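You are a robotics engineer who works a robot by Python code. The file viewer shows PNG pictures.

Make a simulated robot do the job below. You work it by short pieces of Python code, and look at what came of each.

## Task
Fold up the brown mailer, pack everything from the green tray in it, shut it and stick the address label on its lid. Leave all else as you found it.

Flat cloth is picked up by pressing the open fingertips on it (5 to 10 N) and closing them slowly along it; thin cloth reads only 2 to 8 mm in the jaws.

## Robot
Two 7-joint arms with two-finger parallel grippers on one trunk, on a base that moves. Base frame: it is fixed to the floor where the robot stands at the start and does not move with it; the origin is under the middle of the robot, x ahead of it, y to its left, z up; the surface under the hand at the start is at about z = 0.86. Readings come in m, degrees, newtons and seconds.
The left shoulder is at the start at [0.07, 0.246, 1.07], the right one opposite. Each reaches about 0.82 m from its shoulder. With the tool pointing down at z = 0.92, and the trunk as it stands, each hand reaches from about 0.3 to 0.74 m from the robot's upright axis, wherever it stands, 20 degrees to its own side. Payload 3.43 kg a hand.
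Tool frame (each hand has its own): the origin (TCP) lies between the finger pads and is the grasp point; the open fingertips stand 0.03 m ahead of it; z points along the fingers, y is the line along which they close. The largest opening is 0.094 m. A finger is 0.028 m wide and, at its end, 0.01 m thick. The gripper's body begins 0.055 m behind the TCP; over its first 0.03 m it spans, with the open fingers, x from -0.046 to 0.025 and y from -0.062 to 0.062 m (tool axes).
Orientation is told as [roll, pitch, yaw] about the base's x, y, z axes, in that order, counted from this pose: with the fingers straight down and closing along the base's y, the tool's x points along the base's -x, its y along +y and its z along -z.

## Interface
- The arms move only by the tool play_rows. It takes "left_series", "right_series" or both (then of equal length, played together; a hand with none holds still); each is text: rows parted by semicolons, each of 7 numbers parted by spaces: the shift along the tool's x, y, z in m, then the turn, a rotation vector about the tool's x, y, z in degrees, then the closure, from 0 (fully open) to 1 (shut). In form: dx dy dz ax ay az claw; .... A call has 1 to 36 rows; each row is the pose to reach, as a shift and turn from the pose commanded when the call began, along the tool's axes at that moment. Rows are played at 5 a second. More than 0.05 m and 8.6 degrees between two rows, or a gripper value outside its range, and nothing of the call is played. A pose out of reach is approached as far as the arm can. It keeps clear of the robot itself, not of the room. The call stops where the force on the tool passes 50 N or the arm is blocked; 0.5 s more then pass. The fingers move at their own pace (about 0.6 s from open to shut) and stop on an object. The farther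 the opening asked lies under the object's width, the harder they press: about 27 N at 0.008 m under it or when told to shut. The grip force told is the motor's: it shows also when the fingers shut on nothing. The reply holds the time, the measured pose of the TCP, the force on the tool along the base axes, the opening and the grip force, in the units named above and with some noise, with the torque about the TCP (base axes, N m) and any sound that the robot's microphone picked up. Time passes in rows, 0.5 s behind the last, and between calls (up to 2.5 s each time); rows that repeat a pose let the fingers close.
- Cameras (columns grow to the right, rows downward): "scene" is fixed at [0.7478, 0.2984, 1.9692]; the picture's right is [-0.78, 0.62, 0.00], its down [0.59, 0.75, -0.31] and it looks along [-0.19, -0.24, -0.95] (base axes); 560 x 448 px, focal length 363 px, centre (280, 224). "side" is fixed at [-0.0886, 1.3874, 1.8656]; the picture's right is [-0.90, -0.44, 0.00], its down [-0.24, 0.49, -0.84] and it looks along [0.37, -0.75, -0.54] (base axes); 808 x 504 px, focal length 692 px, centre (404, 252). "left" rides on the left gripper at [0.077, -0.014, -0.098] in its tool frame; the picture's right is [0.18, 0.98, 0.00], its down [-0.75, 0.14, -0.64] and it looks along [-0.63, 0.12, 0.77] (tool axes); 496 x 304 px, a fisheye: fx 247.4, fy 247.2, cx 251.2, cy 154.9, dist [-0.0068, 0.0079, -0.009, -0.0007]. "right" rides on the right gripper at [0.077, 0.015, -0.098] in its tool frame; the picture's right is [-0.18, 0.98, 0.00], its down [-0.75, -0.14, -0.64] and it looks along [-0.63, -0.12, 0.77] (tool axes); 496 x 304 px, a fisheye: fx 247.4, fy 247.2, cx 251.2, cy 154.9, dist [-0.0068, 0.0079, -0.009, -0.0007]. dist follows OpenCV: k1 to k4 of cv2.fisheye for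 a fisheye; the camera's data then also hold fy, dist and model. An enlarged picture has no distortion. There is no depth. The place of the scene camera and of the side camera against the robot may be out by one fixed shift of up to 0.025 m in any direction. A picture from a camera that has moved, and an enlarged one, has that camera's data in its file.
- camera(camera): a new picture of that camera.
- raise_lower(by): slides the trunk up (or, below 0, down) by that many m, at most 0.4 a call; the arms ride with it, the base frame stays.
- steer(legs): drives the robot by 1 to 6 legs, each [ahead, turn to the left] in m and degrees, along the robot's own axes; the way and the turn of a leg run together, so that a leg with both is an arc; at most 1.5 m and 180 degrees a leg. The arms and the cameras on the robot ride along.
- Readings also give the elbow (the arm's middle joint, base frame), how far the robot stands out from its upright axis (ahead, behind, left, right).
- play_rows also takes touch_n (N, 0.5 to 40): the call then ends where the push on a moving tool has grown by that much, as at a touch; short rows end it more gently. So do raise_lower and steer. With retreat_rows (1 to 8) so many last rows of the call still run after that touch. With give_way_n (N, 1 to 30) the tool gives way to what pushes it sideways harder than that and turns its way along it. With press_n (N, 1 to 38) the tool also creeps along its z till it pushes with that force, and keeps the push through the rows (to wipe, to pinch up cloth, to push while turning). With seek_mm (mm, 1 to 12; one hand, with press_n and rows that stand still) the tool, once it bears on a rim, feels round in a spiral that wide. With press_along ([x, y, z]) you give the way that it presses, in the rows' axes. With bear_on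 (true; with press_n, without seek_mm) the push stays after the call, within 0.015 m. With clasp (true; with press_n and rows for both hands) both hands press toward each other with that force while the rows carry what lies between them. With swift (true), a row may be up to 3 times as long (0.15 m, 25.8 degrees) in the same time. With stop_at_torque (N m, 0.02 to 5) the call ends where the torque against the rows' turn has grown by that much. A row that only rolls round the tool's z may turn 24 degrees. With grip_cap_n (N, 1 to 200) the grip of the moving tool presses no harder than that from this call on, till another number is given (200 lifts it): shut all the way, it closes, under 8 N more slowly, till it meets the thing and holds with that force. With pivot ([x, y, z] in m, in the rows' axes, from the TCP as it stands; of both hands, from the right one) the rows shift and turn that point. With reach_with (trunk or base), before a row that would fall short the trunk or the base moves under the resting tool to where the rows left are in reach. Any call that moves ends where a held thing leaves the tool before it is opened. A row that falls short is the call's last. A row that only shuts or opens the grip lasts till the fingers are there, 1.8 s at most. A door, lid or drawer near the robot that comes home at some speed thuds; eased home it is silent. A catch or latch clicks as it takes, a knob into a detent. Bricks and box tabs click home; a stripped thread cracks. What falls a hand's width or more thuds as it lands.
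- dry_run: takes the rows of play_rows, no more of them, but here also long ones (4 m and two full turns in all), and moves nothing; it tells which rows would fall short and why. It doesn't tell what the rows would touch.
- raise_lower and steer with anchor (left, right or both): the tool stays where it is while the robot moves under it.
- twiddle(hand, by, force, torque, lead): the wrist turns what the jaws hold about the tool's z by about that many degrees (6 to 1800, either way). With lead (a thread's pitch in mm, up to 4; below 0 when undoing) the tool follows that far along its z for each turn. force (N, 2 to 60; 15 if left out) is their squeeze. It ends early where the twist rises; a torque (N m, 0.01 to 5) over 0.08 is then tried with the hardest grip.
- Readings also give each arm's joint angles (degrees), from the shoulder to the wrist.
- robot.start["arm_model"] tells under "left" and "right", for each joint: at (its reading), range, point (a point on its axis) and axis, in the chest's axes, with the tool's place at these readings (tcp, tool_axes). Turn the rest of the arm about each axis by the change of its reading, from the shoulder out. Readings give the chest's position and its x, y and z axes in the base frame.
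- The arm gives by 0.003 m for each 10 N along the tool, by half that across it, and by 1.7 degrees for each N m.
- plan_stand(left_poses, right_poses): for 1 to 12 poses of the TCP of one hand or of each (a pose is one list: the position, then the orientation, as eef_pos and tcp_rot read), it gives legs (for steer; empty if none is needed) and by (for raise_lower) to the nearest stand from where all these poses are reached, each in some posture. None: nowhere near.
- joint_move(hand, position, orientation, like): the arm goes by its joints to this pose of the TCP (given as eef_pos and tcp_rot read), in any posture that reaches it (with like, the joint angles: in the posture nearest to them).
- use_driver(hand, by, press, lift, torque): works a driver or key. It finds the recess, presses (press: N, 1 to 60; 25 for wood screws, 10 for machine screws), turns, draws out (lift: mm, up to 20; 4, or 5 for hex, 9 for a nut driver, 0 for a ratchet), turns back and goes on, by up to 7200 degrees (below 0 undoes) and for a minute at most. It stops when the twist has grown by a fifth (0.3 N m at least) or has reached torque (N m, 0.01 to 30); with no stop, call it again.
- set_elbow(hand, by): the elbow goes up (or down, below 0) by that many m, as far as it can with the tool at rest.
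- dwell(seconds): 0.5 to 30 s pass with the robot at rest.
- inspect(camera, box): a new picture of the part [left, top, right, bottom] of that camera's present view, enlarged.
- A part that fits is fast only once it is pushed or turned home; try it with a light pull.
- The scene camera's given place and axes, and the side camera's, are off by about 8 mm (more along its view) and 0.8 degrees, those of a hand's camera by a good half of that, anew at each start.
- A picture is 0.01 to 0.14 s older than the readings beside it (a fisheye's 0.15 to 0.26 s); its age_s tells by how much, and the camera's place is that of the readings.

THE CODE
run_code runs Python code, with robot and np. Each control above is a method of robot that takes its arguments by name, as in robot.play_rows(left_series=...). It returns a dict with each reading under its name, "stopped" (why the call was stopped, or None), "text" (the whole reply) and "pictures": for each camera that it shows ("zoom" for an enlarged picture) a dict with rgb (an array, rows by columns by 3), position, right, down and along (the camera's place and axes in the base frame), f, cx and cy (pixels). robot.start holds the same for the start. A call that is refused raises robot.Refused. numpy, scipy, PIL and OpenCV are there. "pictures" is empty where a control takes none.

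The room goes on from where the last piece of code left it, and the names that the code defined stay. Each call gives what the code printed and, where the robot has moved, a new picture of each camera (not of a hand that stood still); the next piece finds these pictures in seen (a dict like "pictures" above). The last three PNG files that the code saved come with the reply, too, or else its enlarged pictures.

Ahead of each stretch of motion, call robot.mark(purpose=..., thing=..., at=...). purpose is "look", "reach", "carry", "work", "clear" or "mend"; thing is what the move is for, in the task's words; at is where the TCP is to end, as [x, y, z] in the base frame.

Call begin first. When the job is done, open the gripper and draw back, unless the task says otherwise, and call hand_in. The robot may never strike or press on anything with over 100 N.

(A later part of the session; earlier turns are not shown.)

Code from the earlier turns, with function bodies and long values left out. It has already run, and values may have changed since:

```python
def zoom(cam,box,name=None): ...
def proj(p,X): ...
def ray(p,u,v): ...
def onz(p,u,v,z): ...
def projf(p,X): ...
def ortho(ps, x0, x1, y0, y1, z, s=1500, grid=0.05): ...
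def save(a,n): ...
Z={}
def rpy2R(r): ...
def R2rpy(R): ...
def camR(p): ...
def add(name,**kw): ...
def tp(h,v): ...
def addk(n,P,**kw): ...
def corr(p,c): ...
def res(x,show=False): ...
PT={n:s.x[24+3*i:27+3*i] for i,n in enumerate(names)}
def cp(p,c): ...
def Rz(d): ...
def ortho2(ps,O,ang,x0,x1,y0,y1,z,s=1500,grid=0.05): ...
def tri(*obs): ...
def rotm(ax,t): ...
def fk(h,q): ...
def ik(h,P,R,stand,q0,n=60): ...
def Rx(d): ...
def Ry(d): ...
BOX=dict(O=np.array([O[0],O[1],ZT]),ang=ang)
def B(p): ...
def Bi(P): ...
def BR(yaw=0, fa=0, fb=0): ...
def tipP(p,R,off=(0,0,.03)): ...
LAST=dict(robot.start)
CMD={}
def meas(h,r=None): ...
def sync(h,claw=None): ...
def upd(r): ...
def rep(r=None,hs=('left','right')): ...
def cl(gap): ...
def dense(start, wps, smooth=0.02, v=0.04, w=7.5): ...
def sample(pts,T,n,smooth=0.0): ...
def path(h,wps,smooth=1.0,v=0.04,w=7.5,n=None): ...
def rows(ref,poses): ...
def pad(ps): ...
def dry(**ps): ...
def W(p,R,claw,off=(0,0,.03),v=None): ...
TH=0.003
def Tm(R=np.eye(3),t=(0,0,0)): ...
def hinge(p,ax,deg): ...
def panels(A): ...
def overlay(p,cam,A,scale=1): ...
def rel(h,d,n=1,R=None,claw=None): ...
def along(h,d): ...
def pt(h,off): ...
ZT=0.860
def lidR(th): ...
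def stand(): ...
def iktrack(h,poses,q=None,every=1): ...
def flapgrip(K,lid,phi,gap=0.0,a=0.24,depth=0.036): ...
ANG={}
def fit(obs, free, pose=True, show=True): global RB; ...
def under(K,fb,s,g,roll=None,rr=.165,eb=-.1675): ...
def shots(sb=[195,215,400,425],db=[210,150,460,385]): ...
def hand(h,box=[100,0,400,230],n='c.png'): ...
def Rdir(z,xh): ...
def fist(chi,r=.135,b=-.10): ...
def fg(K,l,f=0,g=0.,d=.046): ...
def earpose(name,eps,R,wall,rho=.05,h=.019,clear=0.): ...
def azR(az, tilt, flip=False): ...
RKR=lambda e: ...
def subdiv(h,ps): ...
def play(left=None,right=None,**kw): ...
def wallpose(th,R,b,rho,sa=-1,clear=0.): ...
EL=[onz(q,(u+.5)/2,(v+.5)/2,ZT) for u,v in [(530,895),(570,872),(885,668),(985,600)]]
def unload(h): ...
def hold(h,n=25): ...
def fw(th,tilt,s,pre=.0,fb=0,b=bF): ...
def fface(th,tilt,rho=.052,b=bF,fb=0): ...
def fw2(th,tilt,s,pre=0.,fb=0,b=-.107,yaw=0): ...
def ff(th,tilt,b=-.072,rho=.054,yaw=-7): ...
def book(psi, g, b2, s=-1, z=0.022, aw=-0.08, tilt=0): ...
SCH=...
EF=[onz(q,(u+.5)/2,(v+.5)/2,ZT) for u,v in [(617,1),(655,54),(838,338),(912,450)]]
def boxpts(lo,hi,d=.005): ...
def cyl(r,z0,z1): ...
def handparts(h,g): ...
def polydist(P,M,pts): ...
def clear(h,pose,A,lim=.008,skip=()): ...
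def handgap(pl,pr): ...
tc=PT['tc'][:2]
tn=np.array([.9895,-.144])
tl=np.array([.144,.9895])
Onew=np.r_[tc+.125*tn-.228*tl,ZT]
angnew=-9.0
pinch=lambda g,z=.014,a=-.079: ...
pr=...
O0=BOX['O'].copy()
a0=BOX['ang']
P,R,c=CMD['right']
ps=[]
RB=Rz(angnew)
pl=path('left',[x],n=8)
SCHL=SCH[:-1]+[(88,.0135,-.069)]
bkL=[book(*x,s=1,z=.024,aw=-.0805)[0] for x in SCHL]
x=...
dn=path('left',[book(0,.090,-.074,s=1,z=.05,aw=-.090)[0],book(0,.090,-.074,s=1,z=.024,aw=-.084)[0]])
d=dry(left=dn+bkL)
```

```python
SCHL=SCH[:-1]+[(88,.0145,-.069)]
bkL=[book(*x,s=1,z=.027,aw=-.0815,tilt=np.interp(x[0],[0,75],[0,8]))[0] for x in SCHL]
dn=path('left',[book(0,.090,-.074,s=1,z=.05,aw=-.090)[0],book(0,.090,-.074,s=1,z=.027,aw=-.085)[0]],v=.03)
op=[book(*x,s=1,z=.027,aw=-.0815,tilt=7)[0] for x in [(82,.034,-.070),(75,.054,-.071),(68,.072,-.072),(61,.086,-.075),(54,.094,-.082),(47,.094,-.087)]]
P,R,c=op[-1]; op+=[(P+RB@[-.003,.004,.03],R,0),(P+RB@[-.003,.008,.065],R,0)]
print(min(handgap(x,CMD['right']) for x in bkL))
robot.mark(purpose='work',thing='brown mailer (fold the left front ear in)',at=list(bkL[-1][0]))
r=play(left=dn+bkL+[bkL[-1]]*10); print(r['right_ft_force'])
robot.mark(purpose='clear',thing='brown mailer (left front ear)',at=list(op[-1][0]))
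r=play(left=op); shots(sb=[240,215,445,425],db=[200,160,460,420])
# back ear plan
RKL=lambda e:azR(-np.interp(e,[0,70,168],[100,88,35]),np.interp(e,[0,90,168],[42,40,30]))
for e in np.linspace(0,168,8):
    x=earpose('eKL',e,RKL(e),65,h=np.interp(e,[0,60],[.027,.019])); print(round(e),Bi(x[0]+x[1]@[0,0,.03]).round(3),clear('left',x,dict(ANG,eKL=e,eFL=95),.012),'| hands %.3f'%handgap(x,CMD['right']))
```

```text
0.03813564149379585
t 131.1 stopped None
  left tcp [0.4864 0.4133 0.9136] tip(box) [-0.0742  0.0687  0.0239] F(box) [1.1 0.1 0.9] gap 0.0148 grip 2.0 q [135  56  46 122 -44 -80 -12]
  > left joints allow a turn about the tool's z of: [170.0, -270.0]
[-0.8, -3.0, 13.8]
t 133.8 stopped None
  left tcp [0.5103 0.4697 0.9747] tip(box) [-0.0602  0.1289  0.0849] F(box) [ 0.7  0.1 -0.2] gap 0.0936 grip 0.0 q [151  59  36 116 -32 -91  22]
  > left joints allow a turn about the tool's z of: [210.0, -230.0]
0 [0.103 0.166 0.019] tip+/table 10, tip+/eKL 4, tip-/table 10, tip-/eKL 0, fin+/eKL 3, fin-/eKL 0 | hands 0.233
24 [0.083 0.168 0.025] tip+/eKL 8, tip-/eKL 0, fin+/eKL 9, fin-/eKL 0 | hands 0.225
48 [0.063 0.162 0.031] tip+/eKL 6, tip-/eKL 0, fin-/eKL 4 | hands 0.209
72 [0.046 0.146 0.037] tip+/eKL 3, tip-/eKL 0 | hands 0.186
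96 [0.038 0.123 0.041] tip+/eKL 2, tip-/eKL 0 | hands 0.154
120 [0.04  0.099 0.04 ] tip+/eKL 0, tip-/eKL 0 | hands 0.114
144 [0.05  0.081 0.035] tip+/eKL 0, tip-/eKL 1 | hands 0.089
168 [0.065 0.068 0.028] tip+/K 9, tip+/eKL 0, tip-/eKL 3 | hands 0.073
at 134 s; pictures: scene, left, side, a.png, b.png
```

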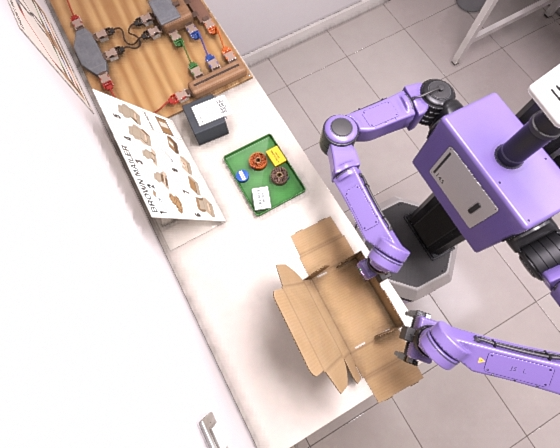

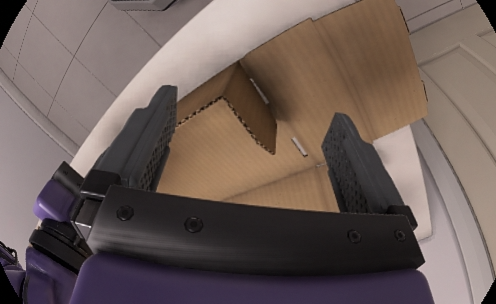

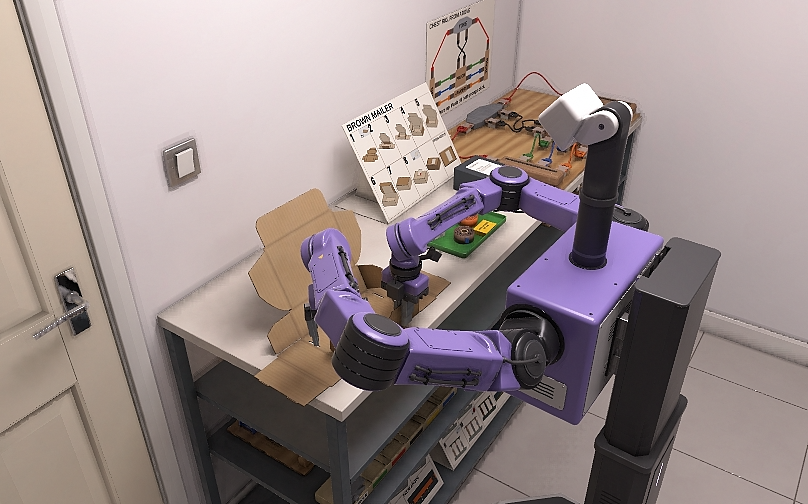

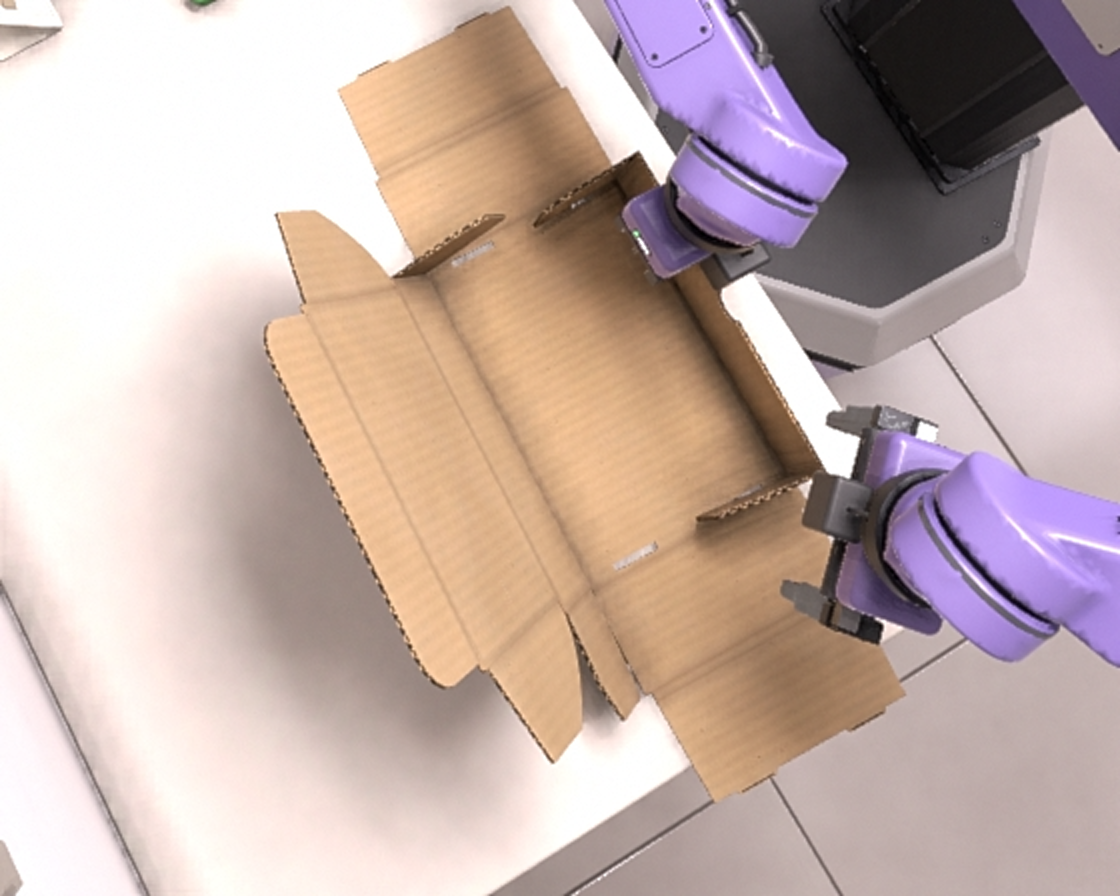

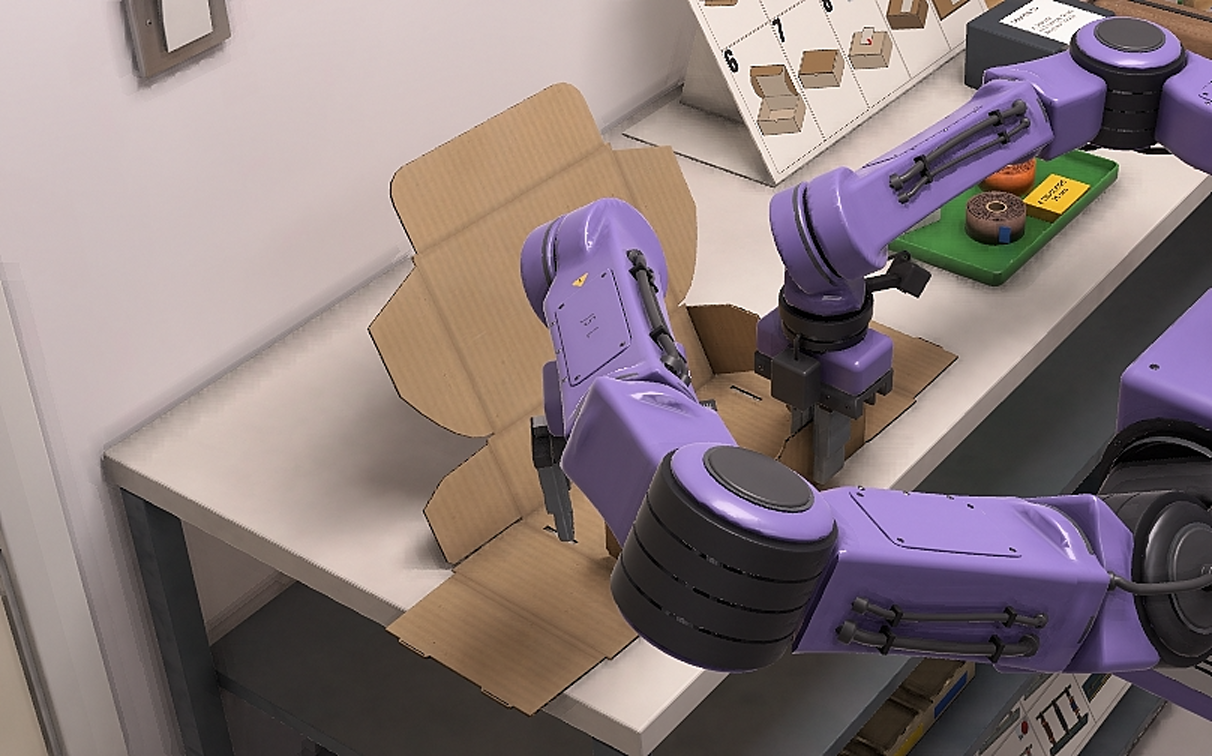

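```python
ANG['eFL']=97
fit([(Z['a'],'scene',2,[('IR',-.071,-.262,511,7),('IR',.071,-.262,339,89),('IL',.071,.262,715,801),('IL',-.071,.262,906,692),('SL',.078,.189,643,696),('SR',.078,-.189,376,181),
 ('lid',.296,.108,481,667),('lid',.296,-.108,301,306),('dL',.269,.168,554,763),('dR',.269,-.168,276,214),('eKL',.128,.188,624,719),('eKR',.080,-.188,505,217),('K',.146,.115,568,614),('F',-.146,-.116,640,153),('eFR',-.080,-.188,534,227),('eFL',-.080,.188,697,518),('F',-.146,.116,823,470)]),
 (Z['b'],'side',1.5,[('IL',.071,.262,386,630),('IL',-.071,.262,531,714),('IR',.071,-.262,958,357),('lid',.296,.108,411,259),('lid',.296,-.108,611,143),('dL',.269,.168,367,329),('dR',.269,-.168,671,146),('eKL',.128,.188,423,512),('SL',.078,.189,452,570)])],['K','lid','dR','dL','eKL','eKR','F','eFR','eFL'])
sync('left'); KK=65
e0=earpose('eKL',-4,RKL(0),KK,h=.031,clear=.016)
app=path('left',[W((.03,.215,.10),azR(-80,28),.7),(e0[0]+RB@[.018,.045,.04],e0[1],1),e0+(.03,)],smooth=.9,w=8)
sw=[earpose('eKL',e,RKL(e),KK,h=np.interp(e,[0,60],[.028,.019])) for e in np.linspace(0,168,14)]
bk=[earpose('eKL',e,RKL(168-8*1.5*(i+1)),KK-3,h=.019+(168-e)*.0002) for i,e in enumerate((155,138,120,102,84,68))]
for x in app: print(Bi(x[0]+x[1]@[0,0,.03]).round(3),clear('left',x,ANG,.010))
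iktrack('left',app+sw+bk,every=5); d=dry(left=app+sw+bk)
```

```text
O [0.5479 0.3257 0.86  ] ang -11.11 {'K': np.float64(64.3), 'lid': np.float64(-1.4), 'dR': np.float64(0.3), 'dL': np.float64(1.0), 'eKL': np.float64(-4.0), 'eKR': np.float64(85.6), 'T': 0, 'F': np.float64(88.7), 'eFR': np.float64(95.2), 'eFL': np.float64(94.8)}
res mm [  2.6   1.3   0.5   1.3   2.9   1.    3.1   0.2   0.9   1.7   0.6   3.2   2.7   2.4   1.    0.5   2.9   1.1   1.5 128.1   0.6   2.4   0.8   2.4
   1.    0.4]
[-0.047  0.146  0.087] 
[-0.029  0.162  0.09 ] 
[-0.012  0.177  0.093] 
[0.006 0.193 0.096] 
[0.024 0.206 0.097] 
[0.05  0.212 0.091] 
[0.082 0.211 0.079] 
[0.113 0.209 0.065] 
[0.131 0.2   0.05 ] 
[0.13  0.183 0.033] 
[0.122 0.163 0.015] tip+/table 6, tip-/table 6, tip-/eKL 9, fin-/eKL 2
0 [149  63  38 113 -33 -91  11] err 0.0001 elbow [-0.34  0.36  0.33] wrist [-0.05  0.19  0.3 ]
5 [127  61  50  79 -14 -94 -48] err 0.0000 elbow [-0.29  0.36  0.29] wrist [0.04 0.32 0.28]
10 [  87   19   64    2   25 -136  -63] err 0.0110 elbow [-0.15  0.18  0.18] wrist [0.16 0.31 0.18]
11 [  87   19   66    2   27 -140  -60] err 0.0247 elbow [-0.15  0.19  0.19] wrist [0.16 0.32 0.18]
12 [  87   20   66    2   28 -142  -58] err 0.0363 elbow [-0.15  0.19  0.19] wrist [0.16 0.33 0.18]
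13 [  88   21   67    2   28 -143  -55] err 0.0491 elbow [-0.15  0.19  0.19] wrist [0.15 0.33 0.18]
14 [  88   21   67    2   29 -144  -52] err 0.0630 elbow [-0.15  0.19  0.19] wrist [0.15 0.33 0.18]
15 [  88   21   68    2   30 -145  -50] err 0.0774 elbow [-0.15  0.19  0.19] wrist [0.15 0.33 0.19]
16 [  88   20   68    2   30 -146  -47] err 0.0914 elbow [-0.15  0.19  0.19] wrist [0.16 0.33 0.19]
17 [  89   20   67    2   30 -144  -44] err 0.1091 elbow [-0.15  0.19  0.19] wrist [0.16 0.32 0.19]
18 [  89   19   65    2   29 -140  -41] err 0.1290 elbow [-0.15  0.18  0.19] wrist [0.16 0.31 0.2 ]
19 [  90   17   62    2   26 -135  -37] err 0.1464 elbow [-0.15  0.18  0.2 ] wrist [0.17 0.29 0.21]
20 [  91   14   59    2   24 -130  -32] err 0.1600 elbow [-0.14  0.16  0.2 ] wrist [0.17 0.27 0.21]
21 [  92   12   55    2   21 -125  -26] err 0.1696 elbow [-0.14  0.15  0.2 ] wrist [0.18 0.24 0.22]
22 [  92    9   52    2   18 -121  -20] err 0.1754 elbow [-0.14  0.14  0.21] wrist [0.19 0.21 0.23]
23 [  93    6   48    2   15 -117  -12] err 0.1773 elbow [-0.14  0.13  0.21] wrist [0.19 0.18 0.24]
24 [  93    3   44    2   13 -113   -4] err 0.1754 elbow [-0.14  0.11  0.21] wrist [0.19 0.15 0.24]
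25 [  93    6   46    2   16 -117  -11] err 0.1750 elbow [-0.14  0.12  0.21] wrist [0.19 0.18 0.24]
26 [  93    9   49    2   20 -121  -18] err 0.1734 elbow [-0.14  0.14  0.21] wrist [0.19 0.21 0.24]
27 [  93   12   52    2   24 -126  -24] err 0.1675 elbow [-0.14  0.16  0.21] wrist [0.18 0.25 0.24]
28 [  93   16   55    2   27 -131  -30] err 0.1547 elbow [-0.15  0.17  0.21] wrist [0.17 0.28 0.24]
29 [  92   18   57    2   30 -134  -35] err 0.1356 elbow [-0.15  0.18  0.21] wrist [0.16 0.31 0.23]
30 [  91   20   59    2   32 -137  -40] err 0.1133 elbow [-0.15  0.19  0.2 ] wrist [0.16 0.33 0.22]
dry n 31 every row is in reach
at 134 s; pictures: scene, side
```

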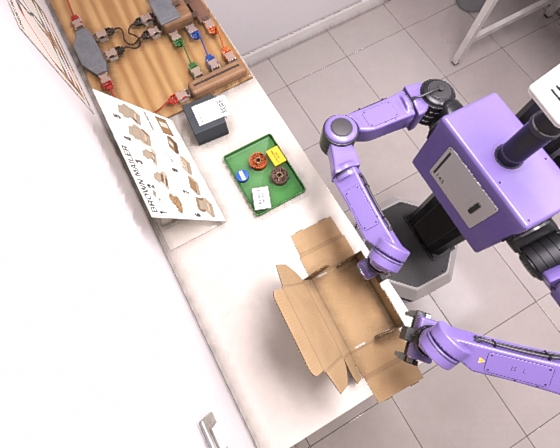

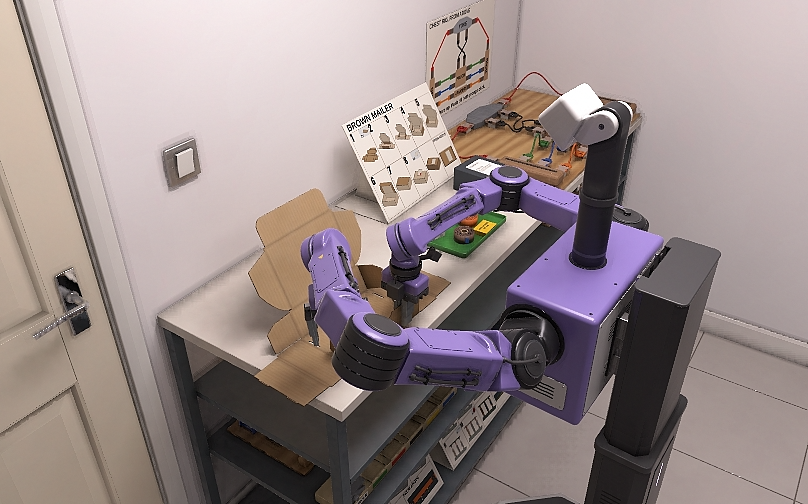

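```python
RKL=lambda e:azR(-np.interp(e,[0,70,168],[88,82,35]),np.interp(e,[0,90,168],[41,40,30]))
e0=earpose('eKL',-4,RKL(0),KK,h=.035,clear=.020)
app=path('left',[W((.03,.215,.10),azR(-74,28),.7),(e0[0]+RB@[.006,.05,.04],e0[1],1),e0+(.025,)],smooth=.8,w=8)
sw=[earpose('eKL',e,RKL(e),KK,h=np.interp(e,[0,60],[.029,.019]),clear=np.interp(e,[0,40],[.004,0])) for e in np.linspace(0,168,14)]
bk=[earpose('eKL',e,RKL(168-8*1.5*(i+1)),KK-3,h=.019+(168-e)*.0002) for i,e in enumerate((155,138,120,102,84,68))]
for x in app[5:]: print(Bi(x[0]+x[1]@[0,0,.03]).round(3),clear('left',x,ANG,.010))
iktrack('left',app+sw+bk,every=4); d=dry(left=app+sw+bk)
```

```text
[0.081 0.214 0.078] 
[0.114 0.212 0.064] 
[0.129 0.201 0.049] 
[0.127 0.182 0.033] 
[0.125 0.163 0.018] tip+/table 9, tip-/table 9, tip-/eKL 10, fin-/eKL 2
0 [149  64  38 113 -33 -91  11] err 0.0001 elbow [-0.34  0.37  0.32] wrist [-0.05  0.19  0.3 ]
4 [130  64  48  84 -19 -89 -42] err 0.0000 elbow [-0.31  0.37  0.29] wrist [0.02 0.32 0.28]
8 [104  43  57  49   5 -97 -66] err 0.0000 elbow [-0.21  0.3   0.25] wrist [0.12 0.33 0.2 ]
12 [111  55  53  72  -6 -84 -65] err 0.0000 elbow [-0.25  0.34  0.26] wrist [0.07 0.31 0.19]
16 [122  65  49  92 -19 -71 -53] err 0.0000 elbow [-0.3   0.37  0.27] wrist [0.01 0.28 0.21]
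20 [135  61  37 110 -46 -47 -14] err 0.0001 elbow [-0.31  0.36  0.31] wrist [-0.03  0.19  0.22]
24 [139  50  32 111 -54 -40   8] err 0.0001 elbow [-0.28  0.33  0.35] wrist [-0.03  0.15  0.22]
28 [131  67  44 100 -31 -61 -34] err 0.0001 elbow [-0.32  0.37  0.28] wrist [-0.01  0.26  0.23]
29 [126  65  47  93 -23 -67 -44] err 0.0001 elbow [-0.31  0.37  0.28] wrist [0.01 0.28 0.23]
dry n 30 every row is in reach
at 134 s; pictures: scene, side
```

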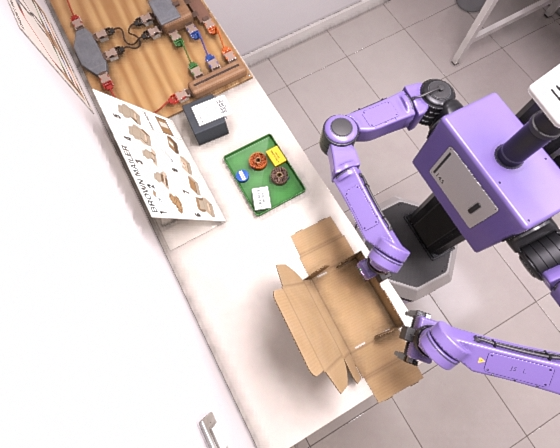

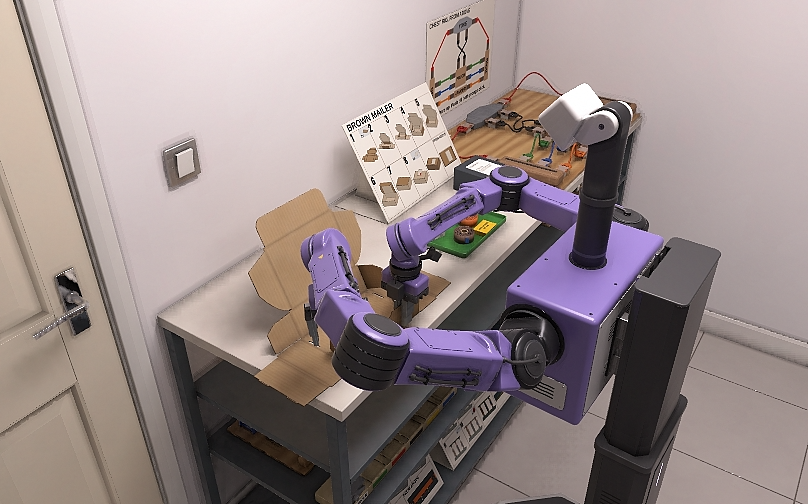

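```python
robot.mark(purpose='work',thing='brown mailer (fold the left back ear in)',at=list(sw[-1][0]))
r=play(left=app+sw+[sw[-1]]*11); print(r['right_ft_force']); hand('left')
robot.mark(purpose='clear',thing='brown mailer (left back ear)',at=list(bk[-1][0]))
r=play(left=bk); shots(sb=[240,215,445,425],db=[200,160,460,420])
```

```text
t 140.9 stopped None
  left tcp [0.615  0.3896 0.9157] tip(box) [0.0659 0.0669 0.0298] F(box) [-0.1 -0.2  0.9] gap 0.0003 grip 21.2 q [139  44  31 110 -58 -38  19]
  > left joints allow a turn about the tool's z of: [200.0, -250.0]
[-0.6, -2.2, 14.1]
t 142.6 stopped None
  left tcp [0.632  0.4794 0.9373] tip(box) [0.0595 0.149  0.0542] F(box) [ 0.1  0.  -0.5] gap 0.0003 grip 21.1 q [126  65  47  93 -23 -67 -45]
  > left joints allow a turn about the tool's z of: [140.0, -270.0]
at 143 s; pictures: scene, left, side, c.png, a.png, b.png
```

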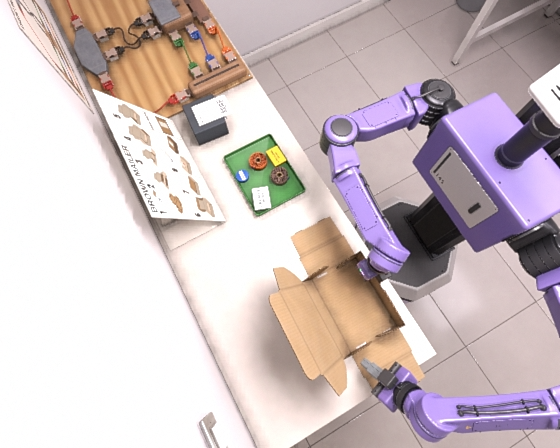

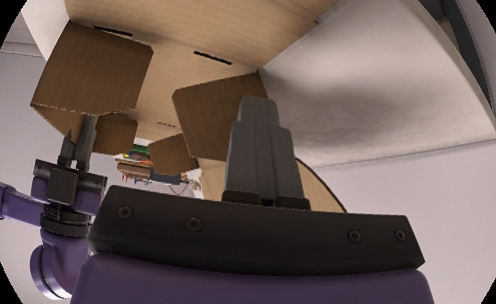

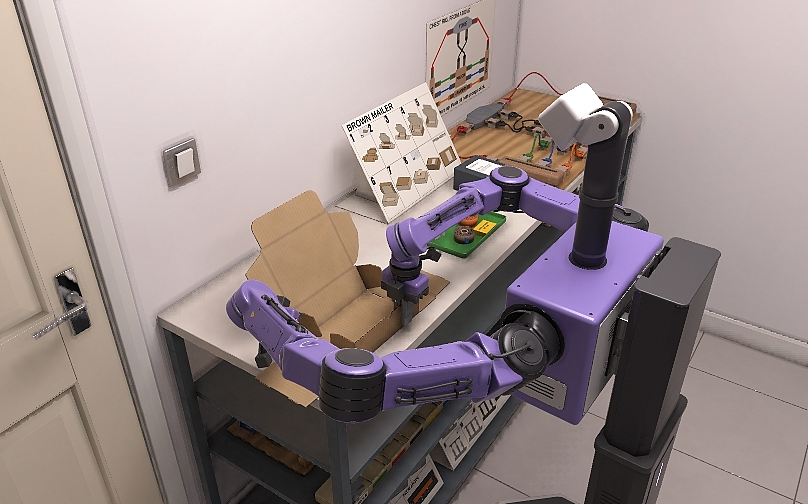

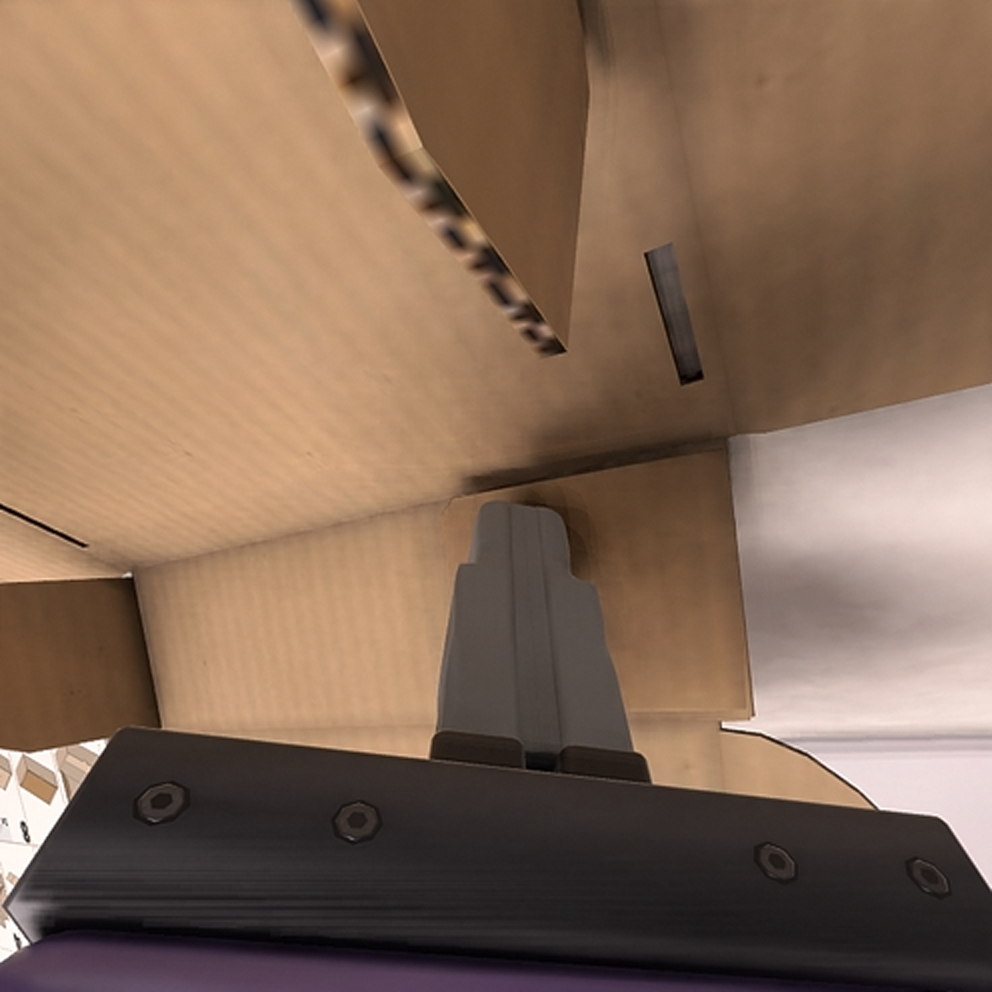

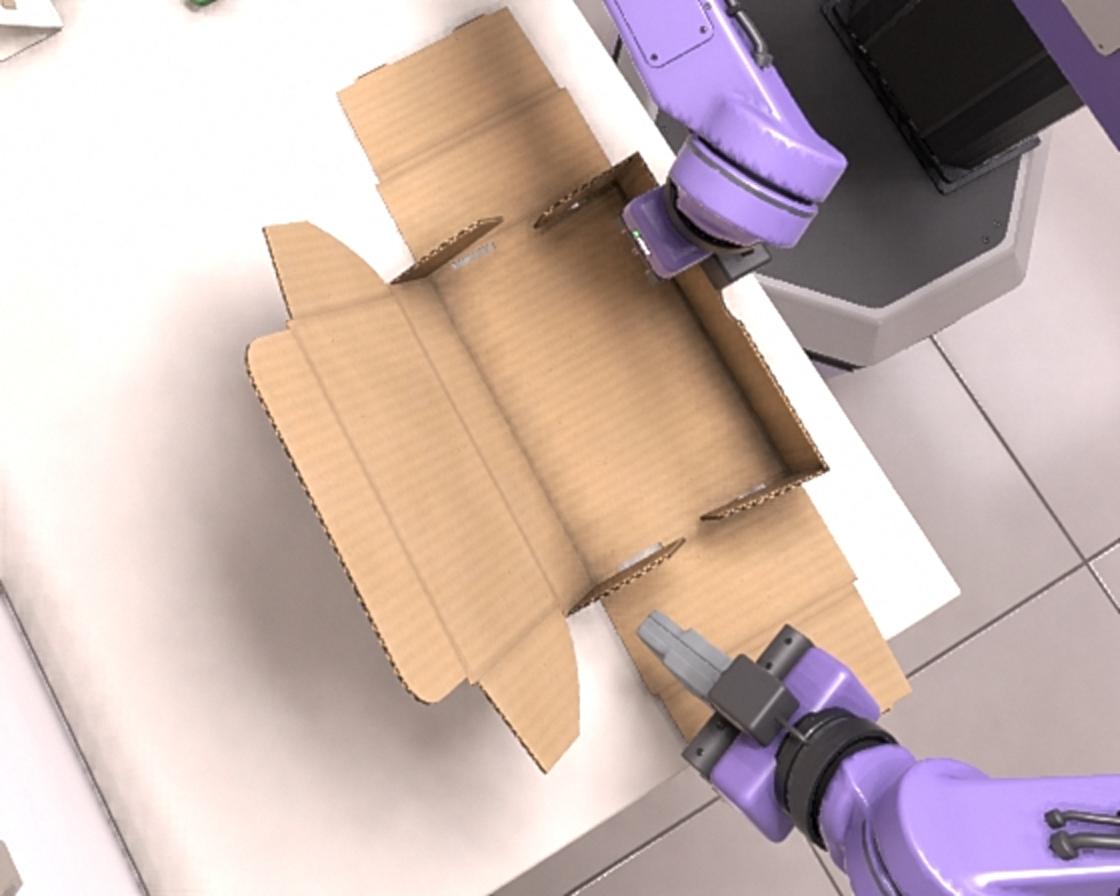

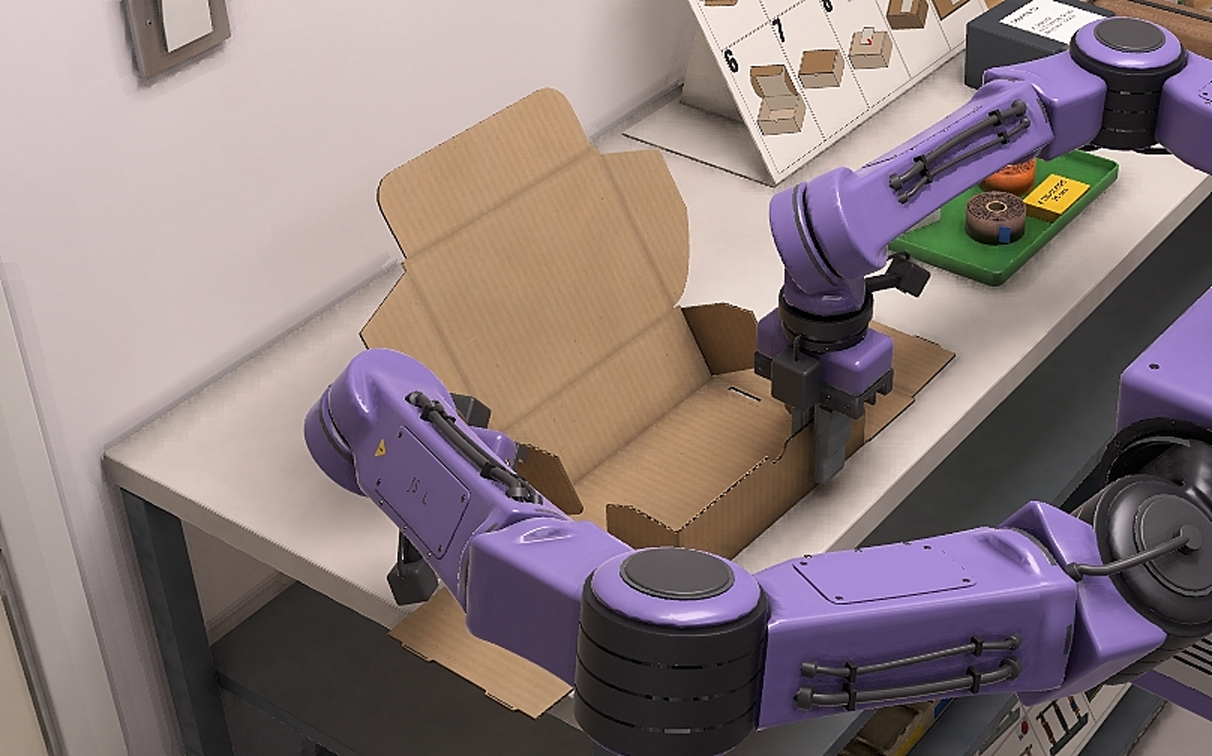

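```python
ANG.update(eKL=92,K=60)
fit([(Z['a'],'scene',2,[('IR',-.071,-.262,508,8),('IR',.071,-.262,337,92),('IL',-.071,.262,911,691),('SL',-.078,.189,857,579),('SR',.078,-.189,377,185),
 ('lid',.296,.108,470,684),('lid',.296,-.108,287,323),('dL',.269,.168,546,772),('dR',.269,-.168,263,228),('eKL',.080,.188,685,540),('eKR',.080,-.188,502,220),('K',.146,.115,568,614),('F',-.146,-.116,640,153),('eFR',-.080,-.188,535,228),('eFL',-.080,.188,701,517),('F',-.146,.116,828,469)]),
 (Z['b'],'side',1.5,[('IL',.071,.262,388,632),('IL',-.071,.262,535,717),('IR',.071,-.262,955,354),('lid',.296,.108,403,265),('lid',.296,-.108,599,149),('dL',.269,.168,359,334),('dR',.269,-.168,661,151),('eKL',.080,.188,583,511),('eFL',-.128,.188,608,505),('F',-.146,.116,679,531)])],['K','lid','dR','dL','eKL','eKR','F','eFR','eFL'])
print([Bi(e).round(3) for e in EL]); Pn=panels(ANG)
for k in ('eKL','eKR','eFL','eFR'): print(k,Pn[k][1].round(4).tolist())
```

```text
O [0.5471 0.3269 0.86  ] ang -10.42 {'K': np.float64(60.2), 'lid': np.float64(-0.1), 'dR': np.float64(0.6), 'dL': np.float64(1.7), 'eKL': np.float64(91.1), 'eKR': np.float64(86.0), 'T': 0, 'F': np.float64(87.6), 'eFR': np.float64(95.3), 'eFL': np.float64(95.0)}
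res mm [  2.4   1.    0.9   1.    1.6   0.8   1.3   1.2   1.8   2.3   4.    2.8   2.2   0.8   0.4   2.1   0.5   1.2 127.1   1.8   3.3   1.3   4.4   0.4
   0.4   1.7]
[array([ 0.229,  0.242, -0.   ]), array([ 0.2  ,  0.242, -0.   ]), array([-0.039,  0.231, -0.   ]), array([-0.12 ,  0.226, -0.   ])]
eKL [[0.0785, 0.1135, 0.0041], [0.0152, 0.1121, 0.0403], [0.039, 0.1121, 0.082], [0.0672, 0.1125, 0.0809], [0.1103, 0.1135, 0.0596]]
eKR [[0.0784, -0.1135, 0.0042], [0.0152, -0.1186, 0.0403], [0.039, -0.1186, 0.082], [0.0671, -0.1169, 0.0809], [0.1102, -0.1135, 0.0597]]
eFL [[-0.0773, 0.1145, 0.0045], [-0.0056, 0.1082, 0.0075], [-0.0076, 0.1082, 0.0554], [-0.033, 0.1104, 0.0674], [-0.0799, 0.1145, 0.0684]]
eFR [[-0.0773, -0.1145, 0.0045], [-0.0056, -0.1078, 0.0075], [-0.0076, -0.1078, 0.0554], [-0.0331, -0.1101, 0.0674], [-0.0799, -0.1145, 0.0684]]
at 143 s; pictures: none, as the robot has not moved
```

```python
def eartop(K,dz=0,da=-.007,b=.116):
    t=np.radians(K); a=.077+.064*np.cos(t)-.047*np.sin(t); z=.0015+.064*np.sin(t)+.047*np.cos(t)
    zc=.0015+.051*np.sin(t)+.072*np.cos(t)
    return W((a+da,b,max(z,min(zc,z+.002))+dz),BR(0,0,-7),1)
sync('left'); P,R,c=CMD['left']
app=path('left',[W((.058,.15,.098),BR(-40,0,-22),1),eartop(60,.012)+(.03,)],smooth=.8,w=8.3)+[eartop(60,.003)]
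pu=[eartop(K,dz) for K,dz in [(60,-.002),(64,-.003),(70,-.003),(76,-.003),(82,-.003),(87,-.003),(90,-.0025)]]
for x in app: print(Bi(x[0]+x[1]@[0,0,.03]).round(3),clear('left',x,ANG,.008))
for x,K in zip(pu,(60,64,70,76,82,87,90)): print(K,Bi(x[0]+x[1]@[0,0,.03]).round(3),clear('left',x,dict(ANG,K=K),.008))
d=dry(left=app+pu)
```

```text
[0.062 0.148 0.063] 
[0.061 0.149 0.072] 
[0.06  0.149 0.081] 
[0.059 0.15  0.091] 
[0.059 0.147 0.096] 
[0.059 0.142 0.097] 
[0.06  0.135 0.096] 
[0.061 0.129 0.095] 
[0.061 0.122 0.094] 
[0.061 0.116 0.094] 
[0.061 0.116 0.085] tip+/eKL 3, tip-/eKL 3
60 [0.061 0.116 0.08 ] tip+/eKL 0, tip-/eKL 0
64 [0.056 0.116 0.077] tip+/eKL 0, tip-/eKL 0
70 [0.048 0.116 0.075] tip+/eKL 0, tip-/eKL 0
76 [0.04  0.116 0.072] tip+/eKL 0, tip-/eKL 0
82 [0.032 0.116 0.068] tip+/eKL 0, tip-/eKL 0
87 [0.026 0.116 0.065] tip+/eKL 0, tip-/eKL 0, body/dL 8
90 [0.023 0.116 0.063] tip+/eKL 0, tip-/eKL 0, body/lid 5, body/dL 3, wrist/T 6
dry n 18 every row is in reach
at 143 s; pictures: scene, side
```

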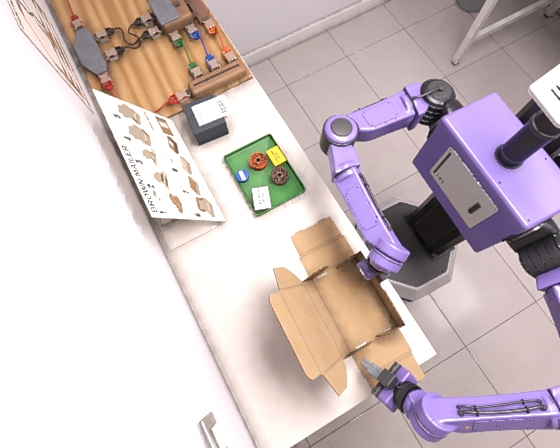

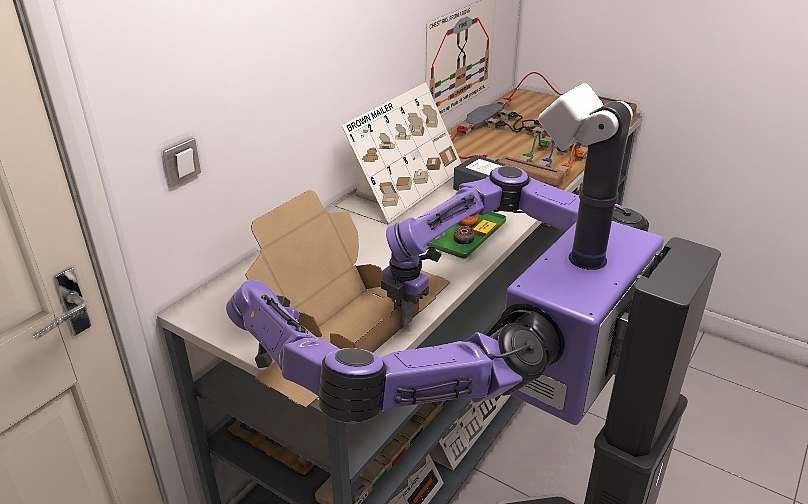

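```python
print(ANG,BOX)
shots([240,215,445,425],[200,160,460,420])
```

```text
{'K': np.float64(60.22215064996036), 'lid': np.float64(-0.07067956295248123), 'dR': np.float64(0.5764702656723714), 'dL': np.float64(1.680634650059721), 'eKL': np.float64(91.13725866808174), 'eKR': np.float64(86.00072465314584), 'T': 0, 'F': np.float64(87.61252456971084), 'eFR': np.float64(95.34142777170572), 'eFL': np.float64(94.98951407554213)} {'O': array([0.5471, 0.3269, 0.86  ]), 'ang': np.float64(-10.42146062950794)}
at 143 s; pictures: a.png, b.png
```

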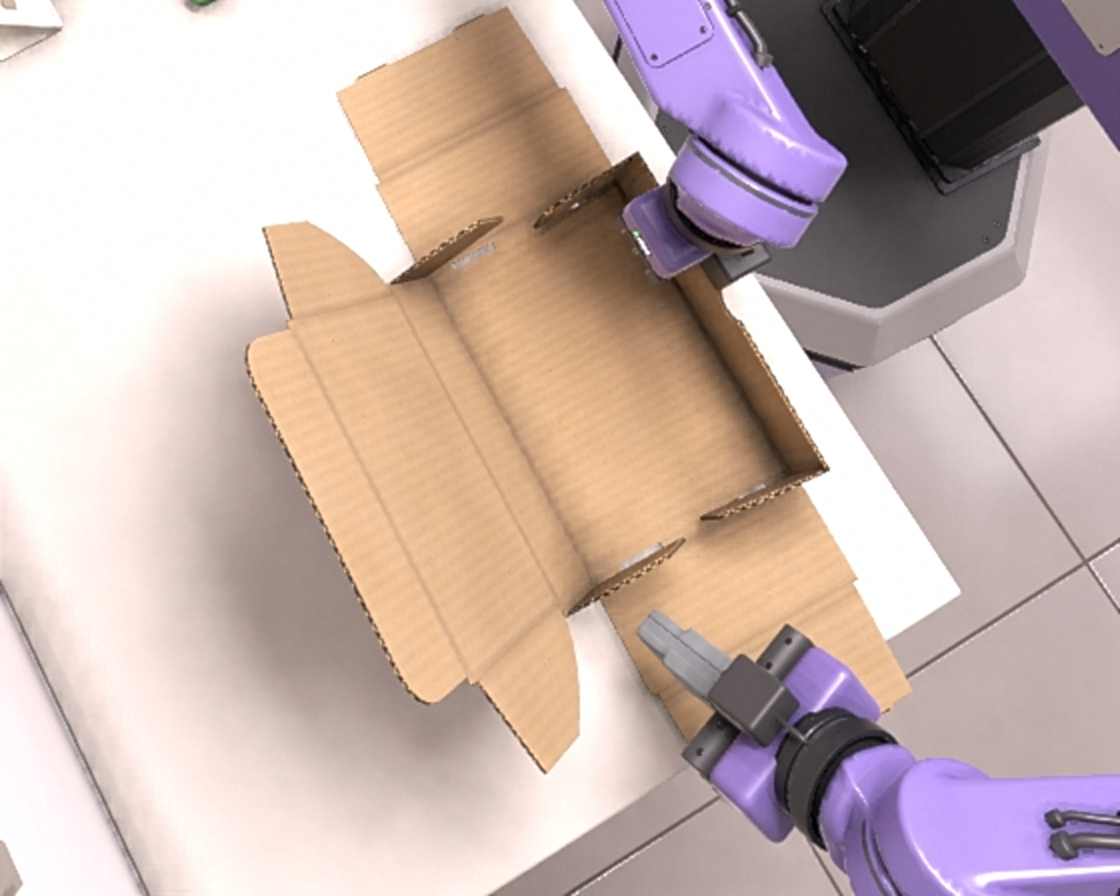

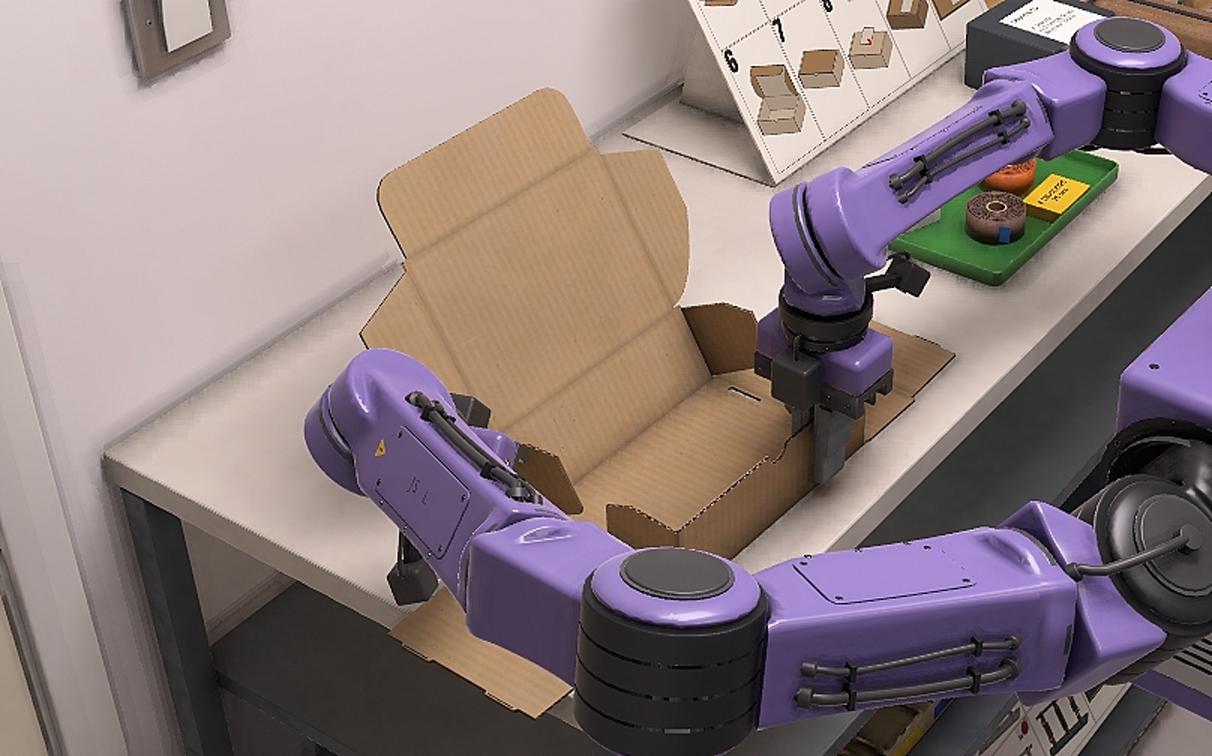

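```python
def show(seq):
    for p in seq:
        tip=Bi(p[0]+p[1]@np.array([0,0,.03])); zb=RB.T@p[1][:,2]; yb=RB.T@p[1][:,1]
        print(tip.round(4), 'z',zb.round(2),'y',yb.round(2),'c%.2f'%p[2], clear('left',p,ANG))
show(app); print(); show(pu)
```

```text
[0.0619 0.148  0.0631] z [ 0.18 -0.55 -0.82] y [ 0.9   0.42 -0.08] c1.00 
[0.0612 0.1486 0.0721] z [ 0.14 -0.5  -0.85] y [ 0.85  0.5  -0.15] c1.00 
[0.0602 0.1492 0.0814] z [ 0.1  -0.45 -0.89] y [ 0.79  0.58 -0.21] c1.00 
[0.059  0.1496 0.0908] z [ 0.04 -0.41 -0.91] y [ 0.71  0.66 -0.26] c1.00 
[0.0586 0.1474 0.0964] z [ 0.01 -0.36 -0.93] y [ 0.61  0.74 -0.28] c1.00 
[0.0593 0.1418 0.0968] z [ 0.02 -0.32 -0.95] y [ 0.51  0.82 -0.26] c1.00 
[0.0601 0.1353 0.0959] z [ 0.02 -0.27 -0.96] y [ 0.39  0.89 -0.24] c1.00 
[0.0607 0.1289 0.0951] z [ 0.02 -0.22 -0.98] y [ 0.26  0.94 -0.21] c1.00 
[0.0611 0.1225 0.0943] z [ 0.01 -0.17 -0.99] y [ 0.13  0.98 -0.17] c1.00 
[0.0613 0.116  0.0937] z [-0.   -0.12 -0.99] y [-0.    0.99 -0.12] c1.00 
[0.0613 0.116  0.0847] z [-0.   -0.12 -0.99] y [ 0.    0.99 -0.12] c1.00 tip+/eKL 3, tip-/eKL 3

[0.0613 0.116  0.0797] z [-0.   -0.12 -0.99] y [ 0.    0.99 -0.12] c1.00 tip+/eKL 0, tip-/eKL 0
[0.0558 0.116  0.0766] z [-0.   -0.12 -0.99] y [ 0.    0.99 -0.12] c1.00 tip+/eKL 0, tip-/eKL 0
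[0.0477 0.116  0.0747] z [-0.   -0.12 -0.99] y [ 0.    0.99 -0.12] c1.00 tip+/eKL 0, tip-/eKL 0
[0.0399 0.116  0.072 ] z [-0.   -0.12 -0.99] y [ 0.    0.99 -0.12] c1.00 tip+/eKL 1, tip-/eKL 0
[0.0324 0.116  0.0684] z [-0.   -0.12 -0.99] y [ 0.    0.99 -0.12] c1.00 tip+/eKL 1, tip-/eKL 0
[0.0264 0.116  0.0649] z [-0.   -0.12 -0.99] y [ 0.    0.99 -0.12] c1.00 tip+/eKL 1, tip-/eKL 0
[0.023 0.116 0.063] z [-0.   -0.12 -0.99] y [ 0.    0.99 -0.12] c1.00 tip+/eKL 1, tip-/eKL 0, fin-/eKL 8
at 143 s; pictures: none, as the robot has not moved
```

```python
robot.mark(purpose='work',thing='back wall of the mailer',at=pu[-1][0].tolist())
r=play(left=app+pu+[pu[-1]]*8)
rep(r,('right',))
shots([240,215,445,425],[200,160,460,420])
```

```text
t 147.9 stopped None
  left tcp [0.592  0.4394 0.9553] tip(box) [0.024  0.1152 0.0655] F(box) [-0.5  0.2  1. ] gap 0.0003 grip 21.2 q [146  32  23  97 -16 -72  43]
  > left joints allow a turn about the tool's z of: [250.0, -170.0]
t 147.9 stopped None
  right tcp [0.4594 0.2832 0.9045] tip(box) [-0.0772 -0.0586  0.0145] F(box) [-1.  -0.9 15.1] gap 0.0072 grip 26.5 q [  93    9   90   95  -54 -109   30]
  > left joints allow a turn about the tool's z of: [250.0, -170.0]
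at 148 s; pictures: scene, left, side, a.png, b.png
```

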